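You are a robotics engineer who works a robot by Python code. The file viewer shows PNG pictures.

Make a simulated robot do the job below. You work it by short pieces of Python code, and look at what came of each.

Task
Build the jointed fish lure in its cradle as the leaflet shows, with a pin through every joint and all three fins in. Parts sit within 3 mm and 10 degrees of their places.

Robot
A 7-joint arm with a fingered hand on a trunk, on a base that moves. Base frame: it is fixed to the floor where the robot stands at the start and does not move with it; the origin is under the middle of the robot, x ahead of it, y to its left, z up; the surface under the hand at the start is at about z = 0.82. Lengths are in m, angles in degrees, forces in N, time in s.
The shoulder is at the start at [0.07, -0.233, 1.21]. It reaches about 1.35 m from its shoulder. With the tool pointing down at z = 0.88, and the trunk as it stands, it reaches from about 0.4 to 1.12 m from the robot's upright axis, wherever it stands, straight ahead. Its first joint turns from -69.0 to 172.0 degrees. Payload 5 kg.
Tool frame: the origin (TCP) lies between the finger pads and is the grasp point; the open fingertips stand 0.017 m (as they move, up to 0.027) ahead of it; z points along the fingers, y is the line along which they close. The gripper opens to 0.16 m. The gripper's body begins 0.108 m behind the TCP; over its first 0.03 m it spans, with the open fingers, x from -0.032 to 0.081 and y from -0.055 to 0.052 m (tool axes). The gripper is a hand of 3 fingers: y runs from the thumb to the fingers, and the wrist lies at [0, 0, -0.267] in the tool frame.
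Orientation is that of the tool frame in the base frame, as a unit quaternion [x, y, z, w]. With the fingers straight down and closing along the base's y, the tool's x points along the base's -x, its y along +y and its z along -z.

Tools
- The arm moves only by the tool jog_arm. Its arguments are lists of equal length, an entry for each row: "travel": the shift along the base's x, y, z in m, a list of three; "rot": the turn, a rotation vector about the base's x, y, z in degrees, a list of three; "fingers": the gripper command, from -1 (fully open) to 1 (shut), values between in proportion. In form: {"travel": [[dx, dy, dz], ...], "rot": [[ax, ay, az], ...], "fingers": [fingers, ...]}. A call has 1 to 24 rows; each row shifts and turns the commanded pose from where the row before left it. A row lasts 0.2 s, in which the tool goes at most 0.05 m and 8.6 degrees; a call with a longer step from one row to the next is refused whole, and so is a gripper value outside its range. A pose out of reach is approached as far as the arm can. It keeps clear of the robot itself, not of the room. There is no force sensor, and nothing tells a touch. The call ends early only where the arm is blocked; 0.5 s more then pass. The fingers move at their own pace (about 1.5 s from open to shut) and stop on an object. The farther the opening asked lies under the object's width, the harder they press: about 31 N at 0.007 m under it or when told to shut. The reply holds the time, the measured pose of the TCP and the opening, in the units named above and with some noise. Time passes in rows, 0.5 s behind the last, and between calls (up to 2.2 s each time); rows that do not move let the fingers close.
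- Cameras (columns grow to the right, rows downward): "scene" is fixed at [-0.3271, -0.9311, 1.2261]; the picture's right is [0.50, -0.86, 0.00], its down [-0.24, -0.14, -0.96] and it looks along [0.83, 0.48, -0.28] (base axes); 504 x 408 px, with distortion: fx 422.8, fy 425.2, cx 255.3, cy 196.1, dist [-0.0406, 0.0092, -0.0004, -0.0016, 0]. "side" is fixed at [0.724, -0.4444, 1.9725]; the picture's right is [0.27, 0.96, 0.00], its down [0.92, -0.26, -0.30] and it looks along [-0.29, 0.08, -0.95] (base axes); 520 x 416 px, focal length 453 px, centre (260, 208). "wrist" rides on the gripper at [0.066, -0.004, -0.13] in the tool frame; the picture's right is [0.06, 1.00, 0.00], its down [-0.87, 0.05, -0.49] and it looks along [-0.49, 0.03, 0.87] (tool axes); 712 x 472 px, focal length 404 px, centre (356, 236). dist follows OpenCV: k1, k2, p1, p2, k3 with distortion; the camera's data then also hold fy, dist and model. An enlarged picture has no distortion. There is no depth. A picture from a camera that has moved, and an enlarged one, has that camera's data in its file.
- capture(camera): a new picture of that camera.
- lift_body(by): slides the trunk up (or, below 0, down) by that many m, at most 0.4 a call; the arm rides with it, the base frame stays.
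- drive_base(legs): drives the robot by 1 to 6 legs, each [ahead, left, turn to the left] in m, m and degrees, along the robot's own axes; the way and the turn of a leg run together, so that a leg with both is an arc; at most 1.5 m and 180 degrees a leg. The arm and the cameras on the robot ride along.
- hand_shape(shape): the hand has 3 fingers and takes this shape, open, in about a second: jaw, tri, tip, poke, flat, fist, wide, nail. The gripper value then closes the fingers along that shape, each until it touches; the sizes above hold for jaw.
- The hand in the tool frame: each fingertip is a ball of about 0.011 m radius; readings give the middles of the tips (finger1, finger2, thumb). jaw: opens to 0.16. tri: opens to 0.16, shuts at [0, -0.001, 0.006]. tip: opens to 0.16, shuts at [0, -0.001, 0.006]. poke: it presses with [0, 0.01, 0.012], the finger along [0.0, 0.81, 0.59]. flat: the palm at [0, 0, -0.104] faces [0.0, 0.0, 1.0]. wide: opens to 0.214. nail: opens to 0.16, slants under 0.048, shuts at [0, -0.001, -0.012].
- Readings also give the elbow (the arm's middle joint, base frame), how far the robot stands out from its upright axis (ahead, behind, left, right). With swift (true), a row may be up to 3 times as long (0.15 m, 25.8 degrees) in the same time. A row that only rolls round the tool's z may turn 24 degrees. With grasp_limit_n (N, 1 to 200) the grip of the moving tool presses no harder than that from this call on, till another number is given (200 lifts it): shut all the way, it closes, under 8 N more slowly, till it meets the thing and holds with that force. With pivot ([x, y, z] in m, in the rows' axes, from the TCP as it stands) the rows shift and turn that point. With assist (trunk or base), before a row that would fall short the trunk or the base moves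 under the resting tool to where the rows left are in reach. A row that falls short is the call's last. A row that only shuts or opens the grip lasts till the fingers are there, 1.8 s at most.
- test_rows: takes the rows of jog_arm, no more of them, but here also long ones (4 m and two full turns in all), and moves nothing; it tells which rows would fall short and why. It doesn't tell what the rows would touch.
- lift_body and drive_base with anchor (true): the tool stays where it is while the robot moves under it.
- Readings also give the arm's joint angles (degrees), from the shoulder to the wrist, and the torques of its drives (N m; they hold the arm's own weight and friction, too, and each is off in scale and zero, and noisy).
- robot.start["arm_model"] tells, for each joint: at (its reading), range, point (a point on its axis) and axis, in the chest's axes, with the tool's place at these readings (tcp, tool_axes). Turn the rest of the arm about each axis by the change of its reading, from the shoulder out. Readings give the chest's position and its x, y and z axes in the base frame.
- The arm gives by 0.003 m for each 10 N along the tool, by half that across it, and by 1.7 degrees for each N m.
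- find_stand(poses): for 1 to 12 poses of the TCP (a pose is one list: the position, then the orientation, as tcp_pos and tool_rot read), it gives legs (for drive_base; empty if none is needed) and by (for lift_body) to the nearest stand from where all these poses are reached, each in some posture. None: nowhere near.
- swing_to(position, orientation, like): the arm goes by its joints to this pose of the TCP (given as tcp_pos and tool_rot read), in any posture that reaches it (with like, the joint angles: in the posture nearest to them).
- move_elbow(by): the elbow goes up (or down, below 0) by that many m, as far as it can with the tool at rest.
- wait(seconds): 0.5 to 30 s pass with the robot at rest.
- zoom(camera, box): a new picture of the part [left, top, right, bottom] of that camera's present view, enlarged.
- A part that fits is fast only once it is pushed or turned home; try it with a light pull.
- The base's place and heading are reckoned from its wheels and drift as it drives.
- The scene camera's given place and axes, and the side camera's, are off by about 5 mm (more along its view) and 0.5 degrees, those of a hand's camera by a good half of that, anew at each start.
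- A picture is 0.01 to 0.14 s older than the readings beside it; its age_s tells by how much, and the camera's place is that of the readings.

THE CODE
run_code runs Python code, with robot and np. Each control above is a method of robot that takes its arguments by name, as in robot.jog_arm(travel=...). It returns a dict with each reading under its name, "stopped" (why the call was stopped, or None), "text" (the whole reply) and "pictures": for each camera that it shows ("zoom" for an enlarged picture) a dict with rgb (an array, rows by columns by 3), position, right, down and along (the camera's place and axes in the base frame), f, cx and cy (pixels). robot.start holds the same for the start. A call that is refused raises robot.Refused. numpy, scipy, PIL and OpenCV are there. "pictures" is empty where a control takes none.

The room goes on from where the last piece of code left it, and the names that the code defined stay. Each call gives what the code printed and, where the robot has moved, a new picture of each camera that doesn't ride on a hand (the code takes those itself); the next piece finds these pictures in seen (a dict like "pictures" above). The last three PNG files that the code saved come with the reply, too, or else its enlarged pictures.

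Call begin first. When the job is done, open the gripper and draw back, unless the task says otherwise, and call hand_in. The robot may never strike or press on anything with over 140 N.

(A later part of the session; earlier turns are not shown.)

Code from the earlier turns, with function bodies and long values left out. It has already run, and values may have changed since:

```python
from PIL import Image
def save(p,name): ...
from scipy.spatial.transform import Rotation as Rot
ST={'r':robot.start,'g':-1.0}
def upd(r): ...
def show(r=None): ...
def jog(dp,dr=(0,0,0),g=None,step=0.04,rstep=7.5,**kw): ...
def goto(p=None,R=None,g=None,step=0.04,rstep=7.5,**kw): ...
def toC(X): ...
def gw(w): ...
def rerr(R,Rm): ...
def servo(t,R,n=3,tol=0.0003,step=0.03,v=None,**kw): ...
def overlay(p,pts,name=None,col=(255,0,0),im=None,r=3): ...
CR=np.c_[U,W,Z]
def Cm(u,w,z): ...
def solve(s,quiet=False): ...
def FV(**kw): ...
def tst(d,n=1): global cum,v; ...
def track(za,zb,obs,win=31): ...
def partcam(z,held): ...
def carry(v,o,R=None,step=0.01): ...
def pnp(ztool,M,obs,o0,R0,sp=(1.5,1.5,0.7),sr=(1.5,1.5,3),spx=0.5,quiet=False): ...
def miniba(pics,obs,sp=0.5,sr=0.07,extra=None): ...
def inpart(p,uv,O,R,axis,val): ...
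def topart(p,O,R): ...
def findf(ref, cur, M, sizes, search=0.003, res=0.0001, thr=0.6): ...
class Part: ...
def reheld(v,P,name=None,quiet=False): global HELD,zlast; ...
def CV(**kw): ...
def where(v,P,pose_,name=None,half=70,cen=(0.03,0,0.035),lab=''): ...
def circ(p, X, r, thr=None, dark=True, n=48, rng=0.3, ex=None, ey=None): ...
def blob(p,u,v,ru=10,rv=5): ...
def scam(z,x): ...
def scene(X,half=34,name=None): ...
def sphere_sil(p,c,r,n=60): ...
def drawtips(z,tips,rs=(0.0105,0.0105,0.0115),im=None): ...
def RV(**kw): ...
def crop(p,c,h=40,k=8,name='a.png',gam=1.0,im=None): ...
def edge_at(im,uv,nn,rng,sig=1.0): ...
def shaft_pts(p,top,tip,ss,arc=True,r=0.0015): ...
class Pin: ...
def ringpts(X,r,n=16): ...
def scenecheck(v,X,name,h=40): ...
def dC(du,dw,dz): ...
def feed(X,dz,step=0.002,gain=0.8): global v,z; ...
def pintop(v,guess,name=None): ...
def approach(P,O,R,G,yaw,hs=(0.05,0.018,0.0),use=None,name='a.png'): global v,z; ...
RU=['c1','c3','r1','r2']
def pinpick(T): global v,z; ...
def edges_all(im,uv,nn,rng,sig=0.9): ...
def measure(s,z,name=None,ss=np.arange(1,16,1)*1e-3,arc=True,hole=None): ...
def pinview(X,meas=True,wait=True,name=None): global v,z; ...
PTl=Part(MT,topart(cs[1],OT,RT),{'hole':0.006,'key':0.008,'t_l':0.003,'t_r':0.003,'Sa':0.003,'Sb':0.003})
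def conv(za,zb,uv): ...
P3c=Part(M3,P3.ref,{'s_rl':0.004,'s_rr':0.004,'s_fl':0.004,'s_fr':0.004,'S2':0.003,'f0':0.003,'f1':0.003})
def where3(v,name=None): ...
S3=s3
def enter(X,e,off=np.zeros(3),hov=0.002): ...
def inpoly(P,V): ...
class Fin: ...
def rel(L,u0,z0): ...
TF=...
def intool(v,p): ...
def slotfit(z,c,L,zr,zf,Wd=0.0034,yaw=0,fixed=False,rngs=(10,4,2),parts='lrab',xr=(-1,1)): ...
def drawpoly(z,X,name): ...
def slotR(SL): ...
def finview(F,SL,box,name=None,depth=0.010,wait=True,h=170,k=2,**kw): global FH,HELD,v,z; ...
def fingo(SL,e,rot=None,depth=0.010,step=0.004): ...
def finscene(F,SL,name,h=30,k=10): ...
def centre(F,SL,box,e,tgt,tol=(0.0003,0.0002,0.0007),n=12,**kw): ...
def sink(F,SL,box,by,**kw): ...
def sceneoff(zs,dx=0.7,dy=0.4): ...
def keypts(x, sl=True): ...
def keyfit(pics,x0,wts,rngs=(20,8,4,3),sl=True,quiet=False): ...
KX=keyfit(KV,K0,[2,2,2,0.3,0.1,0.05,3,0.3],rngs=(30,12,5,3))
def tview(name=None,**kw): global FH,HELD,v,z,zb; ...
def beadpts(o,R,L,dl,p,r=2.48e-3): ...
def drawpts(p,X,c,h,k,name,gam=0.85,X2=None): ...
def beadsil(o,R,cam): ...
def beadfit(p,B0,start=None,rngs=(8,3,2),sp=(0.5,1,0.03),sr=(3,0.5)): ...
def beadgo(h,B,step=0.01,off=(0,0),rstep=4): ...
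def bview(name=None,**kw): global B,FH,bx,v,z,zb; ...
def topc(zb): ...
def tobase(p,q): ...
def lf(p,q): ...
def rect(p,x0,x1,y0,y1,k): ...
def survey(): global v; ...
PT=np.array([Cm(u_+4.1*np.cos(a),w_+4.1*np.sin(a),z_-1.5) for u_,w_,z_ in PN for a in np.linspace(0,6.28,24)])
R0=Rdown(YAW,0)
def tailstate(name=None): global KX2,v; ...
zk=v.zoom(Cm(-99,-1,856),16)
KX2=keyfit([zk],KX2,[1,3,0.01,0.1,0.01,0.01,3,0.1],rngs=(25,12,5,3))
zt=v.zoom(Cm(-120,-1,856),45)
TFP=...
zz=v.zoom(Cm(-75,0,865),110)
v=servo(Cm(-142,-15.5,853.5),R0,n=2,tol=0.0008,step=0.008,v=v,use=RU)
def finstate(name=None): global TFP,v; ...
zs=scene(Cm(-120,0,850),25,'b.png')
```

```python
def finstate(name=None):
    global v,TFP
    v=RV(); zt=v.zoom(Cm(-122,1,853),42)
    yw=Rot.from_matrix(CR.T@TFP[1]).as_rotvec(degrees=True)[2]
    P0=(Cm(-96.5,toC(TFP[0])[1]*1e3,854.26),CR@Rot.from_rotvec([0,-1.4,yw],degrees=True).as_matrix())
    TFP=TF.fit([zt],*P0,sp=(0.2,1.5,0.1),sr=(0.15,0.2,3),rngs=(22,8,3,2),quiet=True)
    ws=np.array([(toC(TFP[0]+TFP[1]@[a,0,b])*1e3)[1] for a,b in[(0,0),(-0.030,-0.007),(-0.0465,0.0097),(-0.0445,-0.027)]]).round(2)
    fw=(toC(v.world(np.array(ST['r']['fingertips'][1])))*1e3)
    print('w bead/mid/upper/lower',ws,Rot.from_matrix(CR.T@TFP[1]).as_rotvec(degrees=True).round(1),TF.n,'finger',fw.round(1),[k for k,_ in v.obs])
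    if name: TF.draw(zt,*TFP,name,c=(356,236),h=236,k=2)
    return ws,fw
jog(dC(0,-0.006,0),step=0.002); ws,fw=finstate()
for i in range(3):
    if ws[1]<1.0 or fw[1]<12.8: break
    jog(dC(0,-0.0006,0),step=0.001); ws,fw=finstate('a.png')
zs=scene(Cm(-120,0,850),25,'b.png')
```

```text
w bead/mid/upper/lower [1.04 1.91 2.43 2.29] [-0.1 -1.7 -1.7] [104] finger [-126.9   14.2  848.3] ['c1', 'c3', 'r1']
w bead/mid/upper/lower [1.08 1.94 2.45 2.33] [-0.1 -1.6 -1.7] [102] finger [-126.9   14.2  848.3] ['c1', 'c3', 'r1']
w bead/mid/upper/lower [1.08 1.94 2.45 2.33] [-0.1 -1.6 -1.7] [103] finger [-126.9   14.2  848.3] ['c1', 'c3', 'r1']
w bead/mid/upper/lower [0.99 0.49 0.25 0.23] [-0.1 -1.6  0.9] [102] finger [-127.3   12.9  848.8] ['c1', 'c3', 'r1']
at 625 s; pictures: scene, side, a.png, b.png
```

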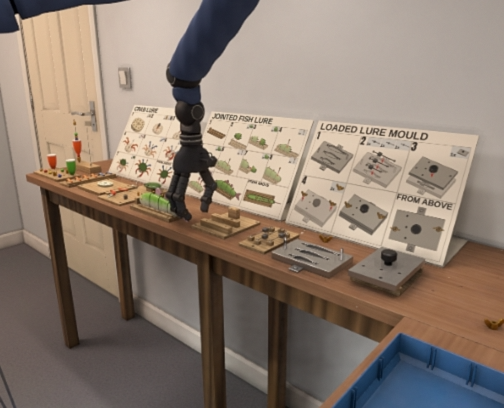

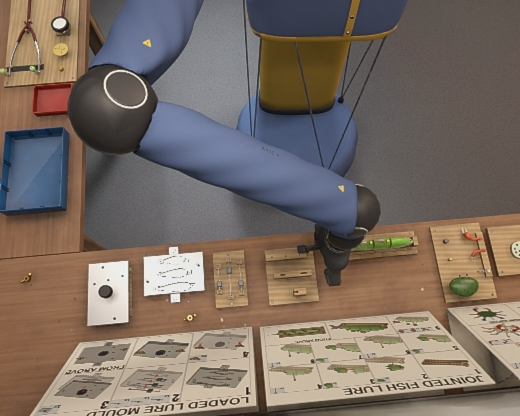

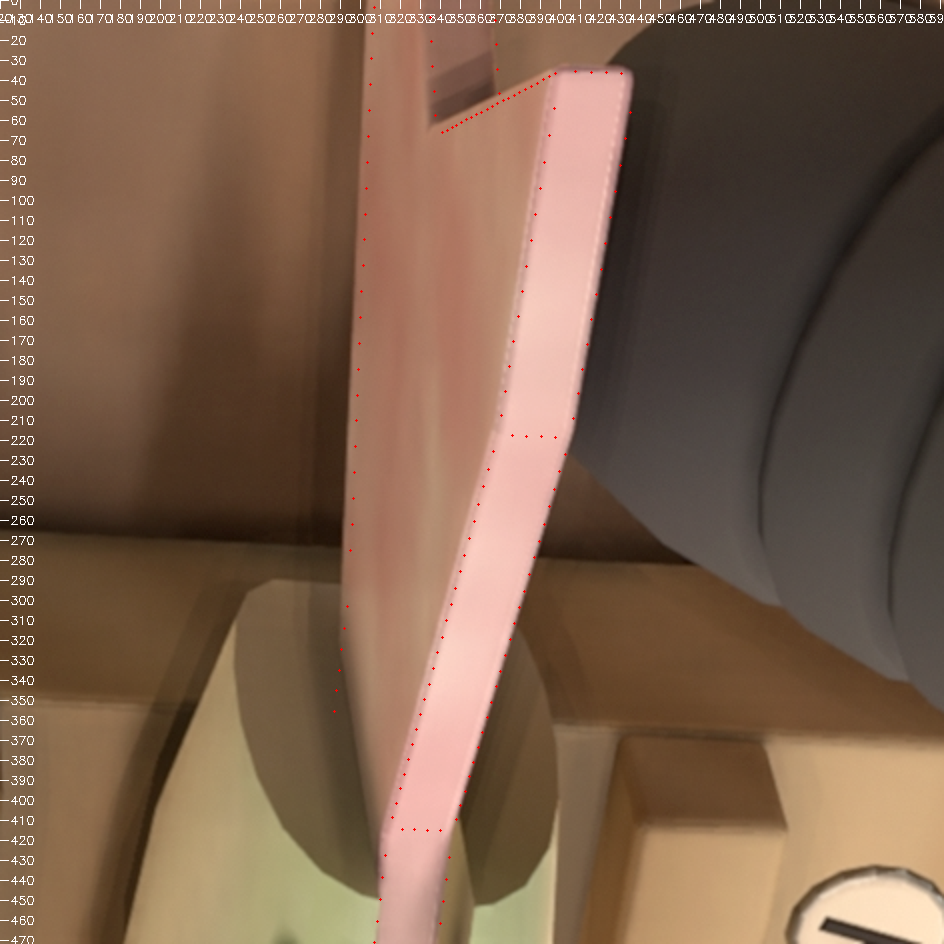

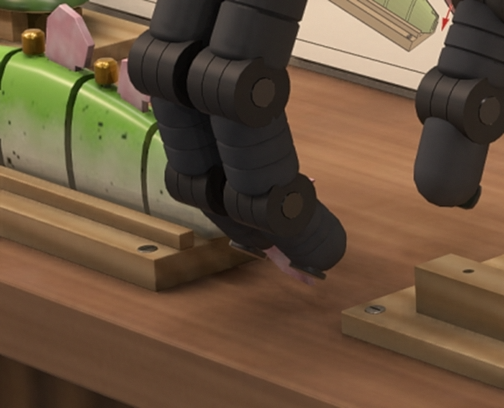

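```python
jog(dC(0,0.007,0),step=0.002); ws,fw=finstate()
jog([0,0,0.08],step=0.015)
goto(Cm(-130,0,940),R0,g=gw(0.08))
upd(robot.wait(seconds=5))
v=CV(); print((toC(v.t)*1e3).round(1),[k for k,_ in v.obs])
where(v,PTl,(Cm(-104.4,1,831.9),CR),half=60,cen=(0.018,0,0.028),lab='tail')
where(v,P3c,S3,half=60,cen=(0.018,0,0.035),lab='seg3')
zt=v.zoom(Cm(-120,-1,856),45)
zs=sceneoff(scene(Cm(-118,0,848),16))
TFP=TF.fit([zt,zs],*TFP,sp=(1,1.5,1),sr=(3,3,3),rngs=(14,6,2.5,2))
print('tail fin',(toC(TFP[0])*1e3).round(2),Rot.from_matrix(CR.T@TFP[1]).as_rotvec(degrees=True).round(1),[(toC(TFP[0]+TFP[1]@[a,0,b])*1e3).round(1) for a,b in TF.V[[3,4,5]]])
TF.draw(zs,*TFP,'b.png',h=150,k=3)
zz=v.zoom(Cm(-60,0,865),170); overlay(zz,np.r_[PT,[Cm(u_,0,864) for u_ in(-143,-138,-133)]],'c.png',r=1)
```

```text
w bead/mid/upper/lower [1.02 0.48 0.19 0.2 ] [-0.1 -1.6  1. ] [104] finger [-126.9   20.   847.9] ['c1', 'c3', 'r1']
[-130.9    0.4  939.3] ['c1', 'c3', 'c2', 'c4', 'k1']
tail 4 uwz [-104.3     0.96  831.51] rot [ 0.   -0.01 -1.42]
seg3 3 uwz [-62.11  -0.31 831.5 ] rot [-0.   -0.   -0.44]
fin fit [-0.34 -0.03  0.01  0.4   0.56 -0.13] sd [0.04 0.03 0.05 0.12 0.1  0.06] [118, 218] med 0.42
tail fin [-97.13   0.99 854.22] [ 0.3 -1.   0.9] [array([-143.8,    0.2,  863.1]), array([-130.4,    0.5,  844.2]), array([-141.1,    0.4,  826.2])]
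at 635 s; pictures: scene, side, b.png, c.png
```

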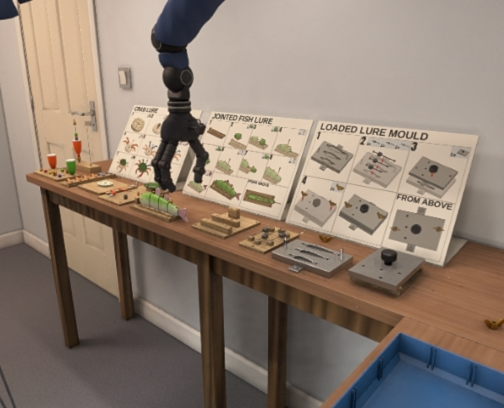

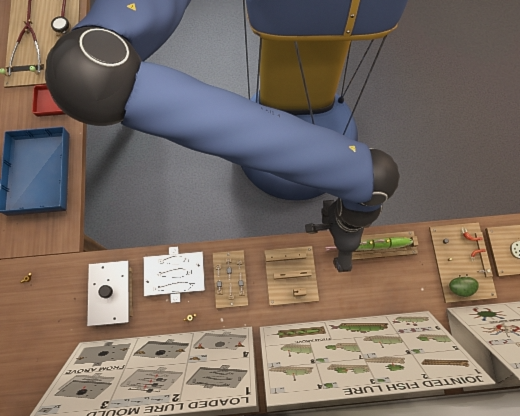

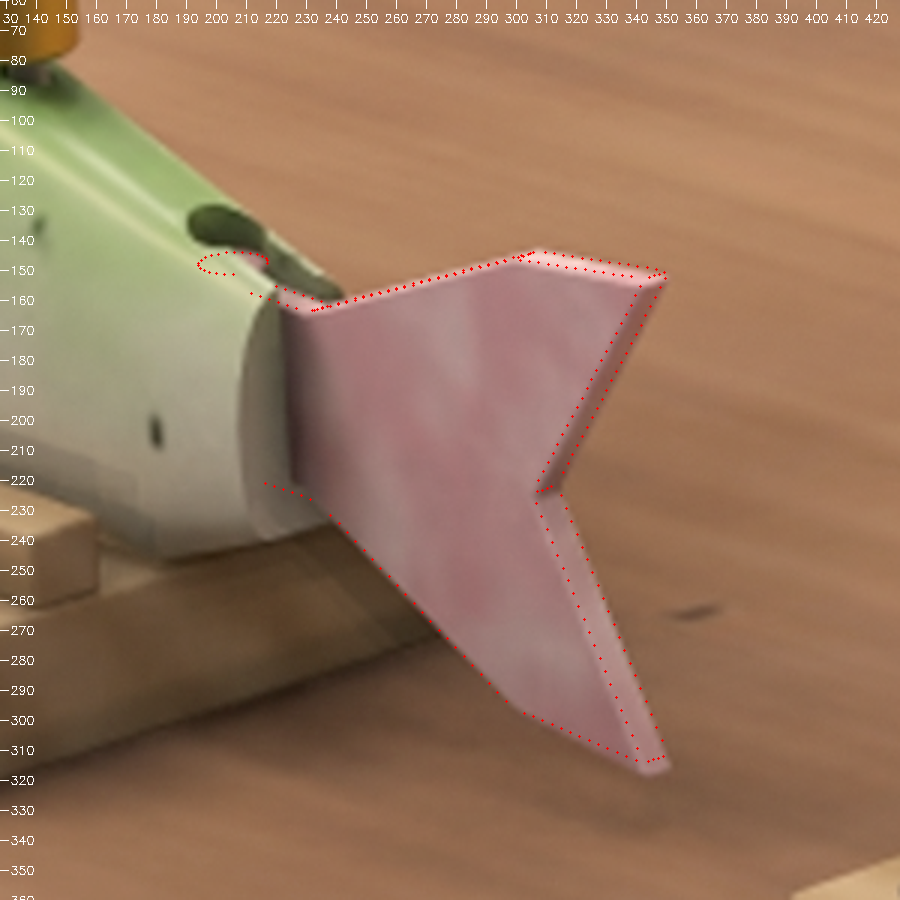

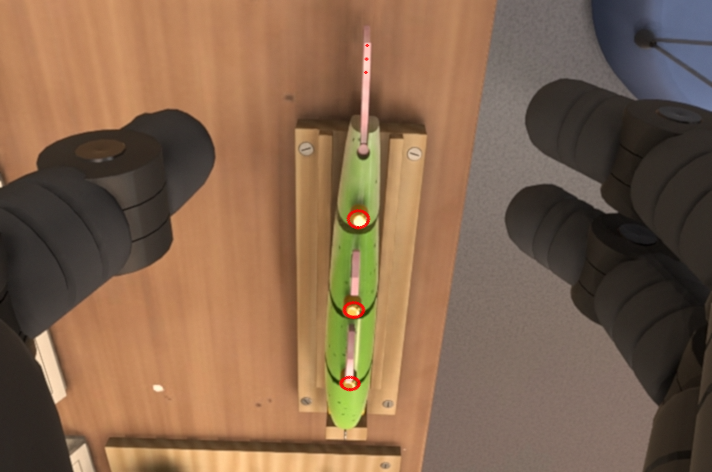

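```python
jog([0,0,0.10],step=0.03)
goto(Cm(-130,70,1070),R0,g=-1.0)
upd(robot.wait(seconds=3)); show()
for cam,n in[('scene','a.png'),('side','b.png')]:
    a=robot.start['pictures'][cam]['rgb']; b=robot.capture(camera=cam)['pictures'][cam]['rgb']
    im=np.concatenate([a,b],1); Image.fromarray(im).resize((int(im.shape[1]*1.5),int(im.shape[0]*1.5)),Image.LANCZOS).save(n)
zs=scene(Cm(-40,0,858),30,'c.png')
```

```text
t 640.3 tcp [0.4676, -0.1891, 1.0731] x [-0.176  -0.9844  0.0044] z [-0.0018 -0.0041 -1.    ] w 0.1597 tips [[0.0147, 0.0901, 0.0066], [-0.0155, 0.0914, 0.0071], [-0.0003, -0.0919, 0.0051]] q [121.3, 20.7, -111.4, 120.2, -67.3, 20.3, 3.5]
at 640 s; pictures: scene, side, a.png, b.png, c.png
```

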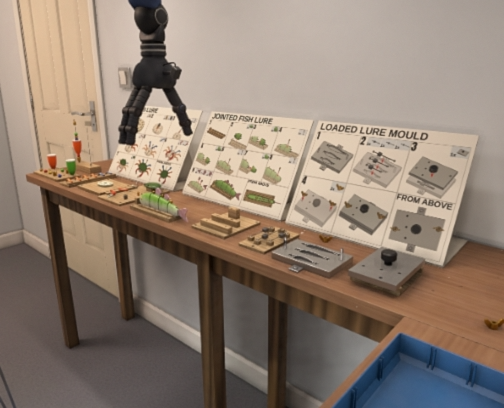

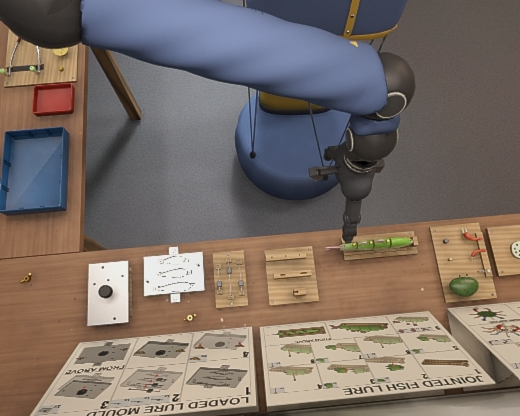

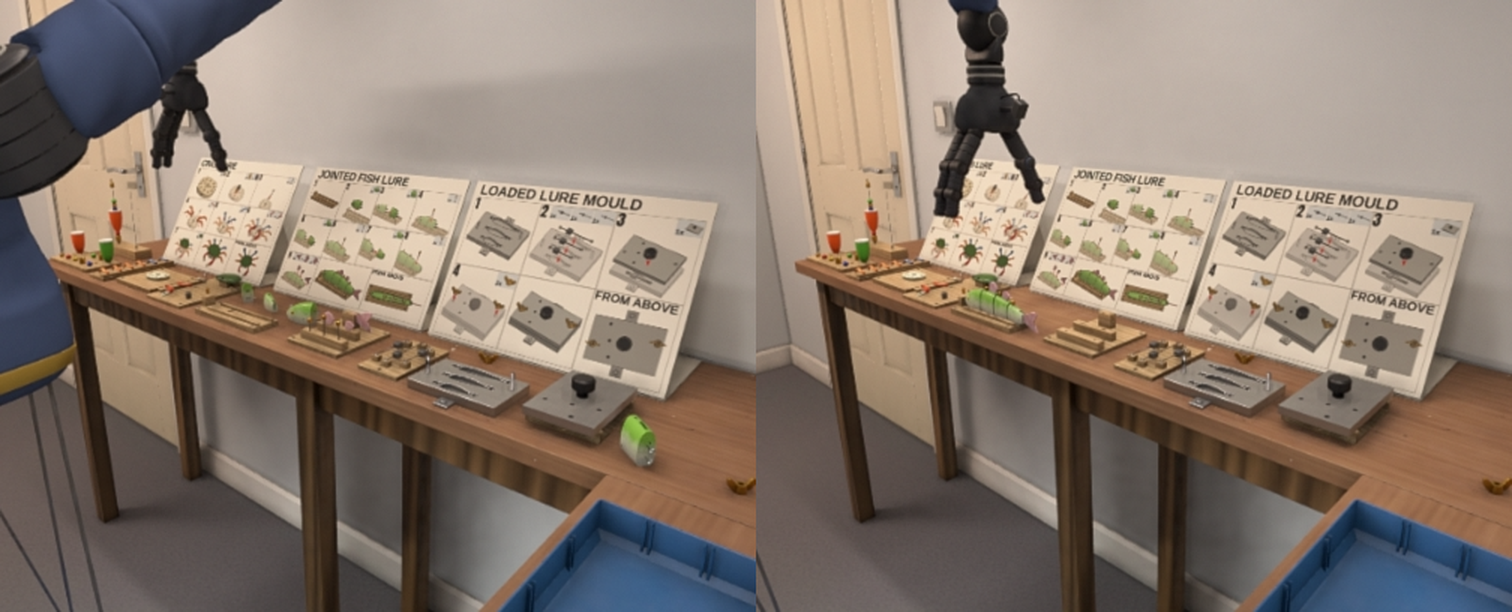

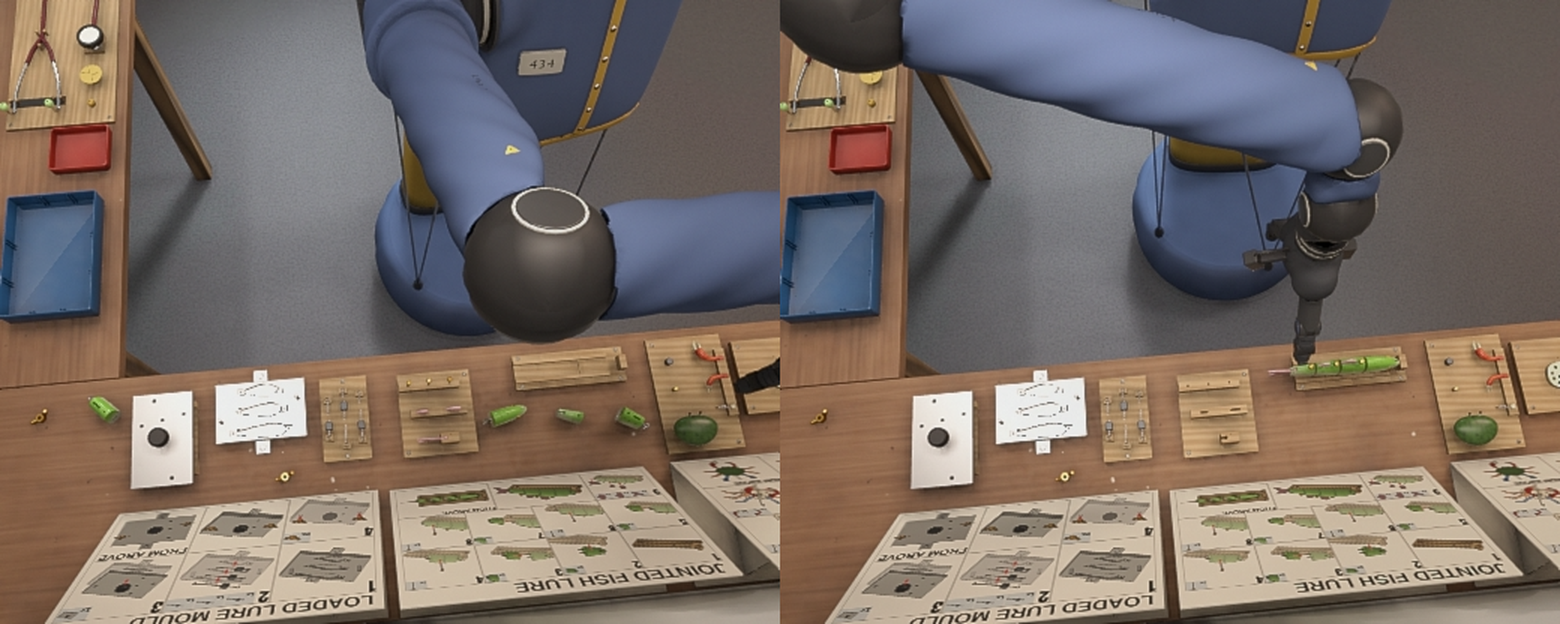

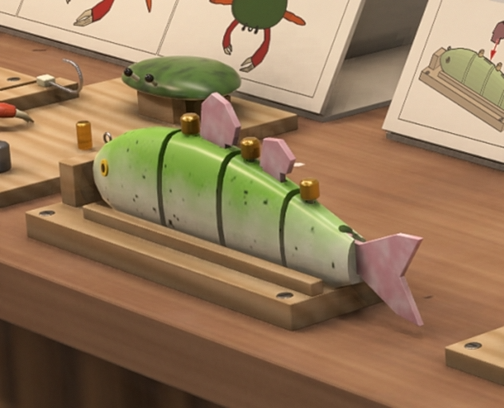

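Request:
hand_in()

```text
Handed in.
```

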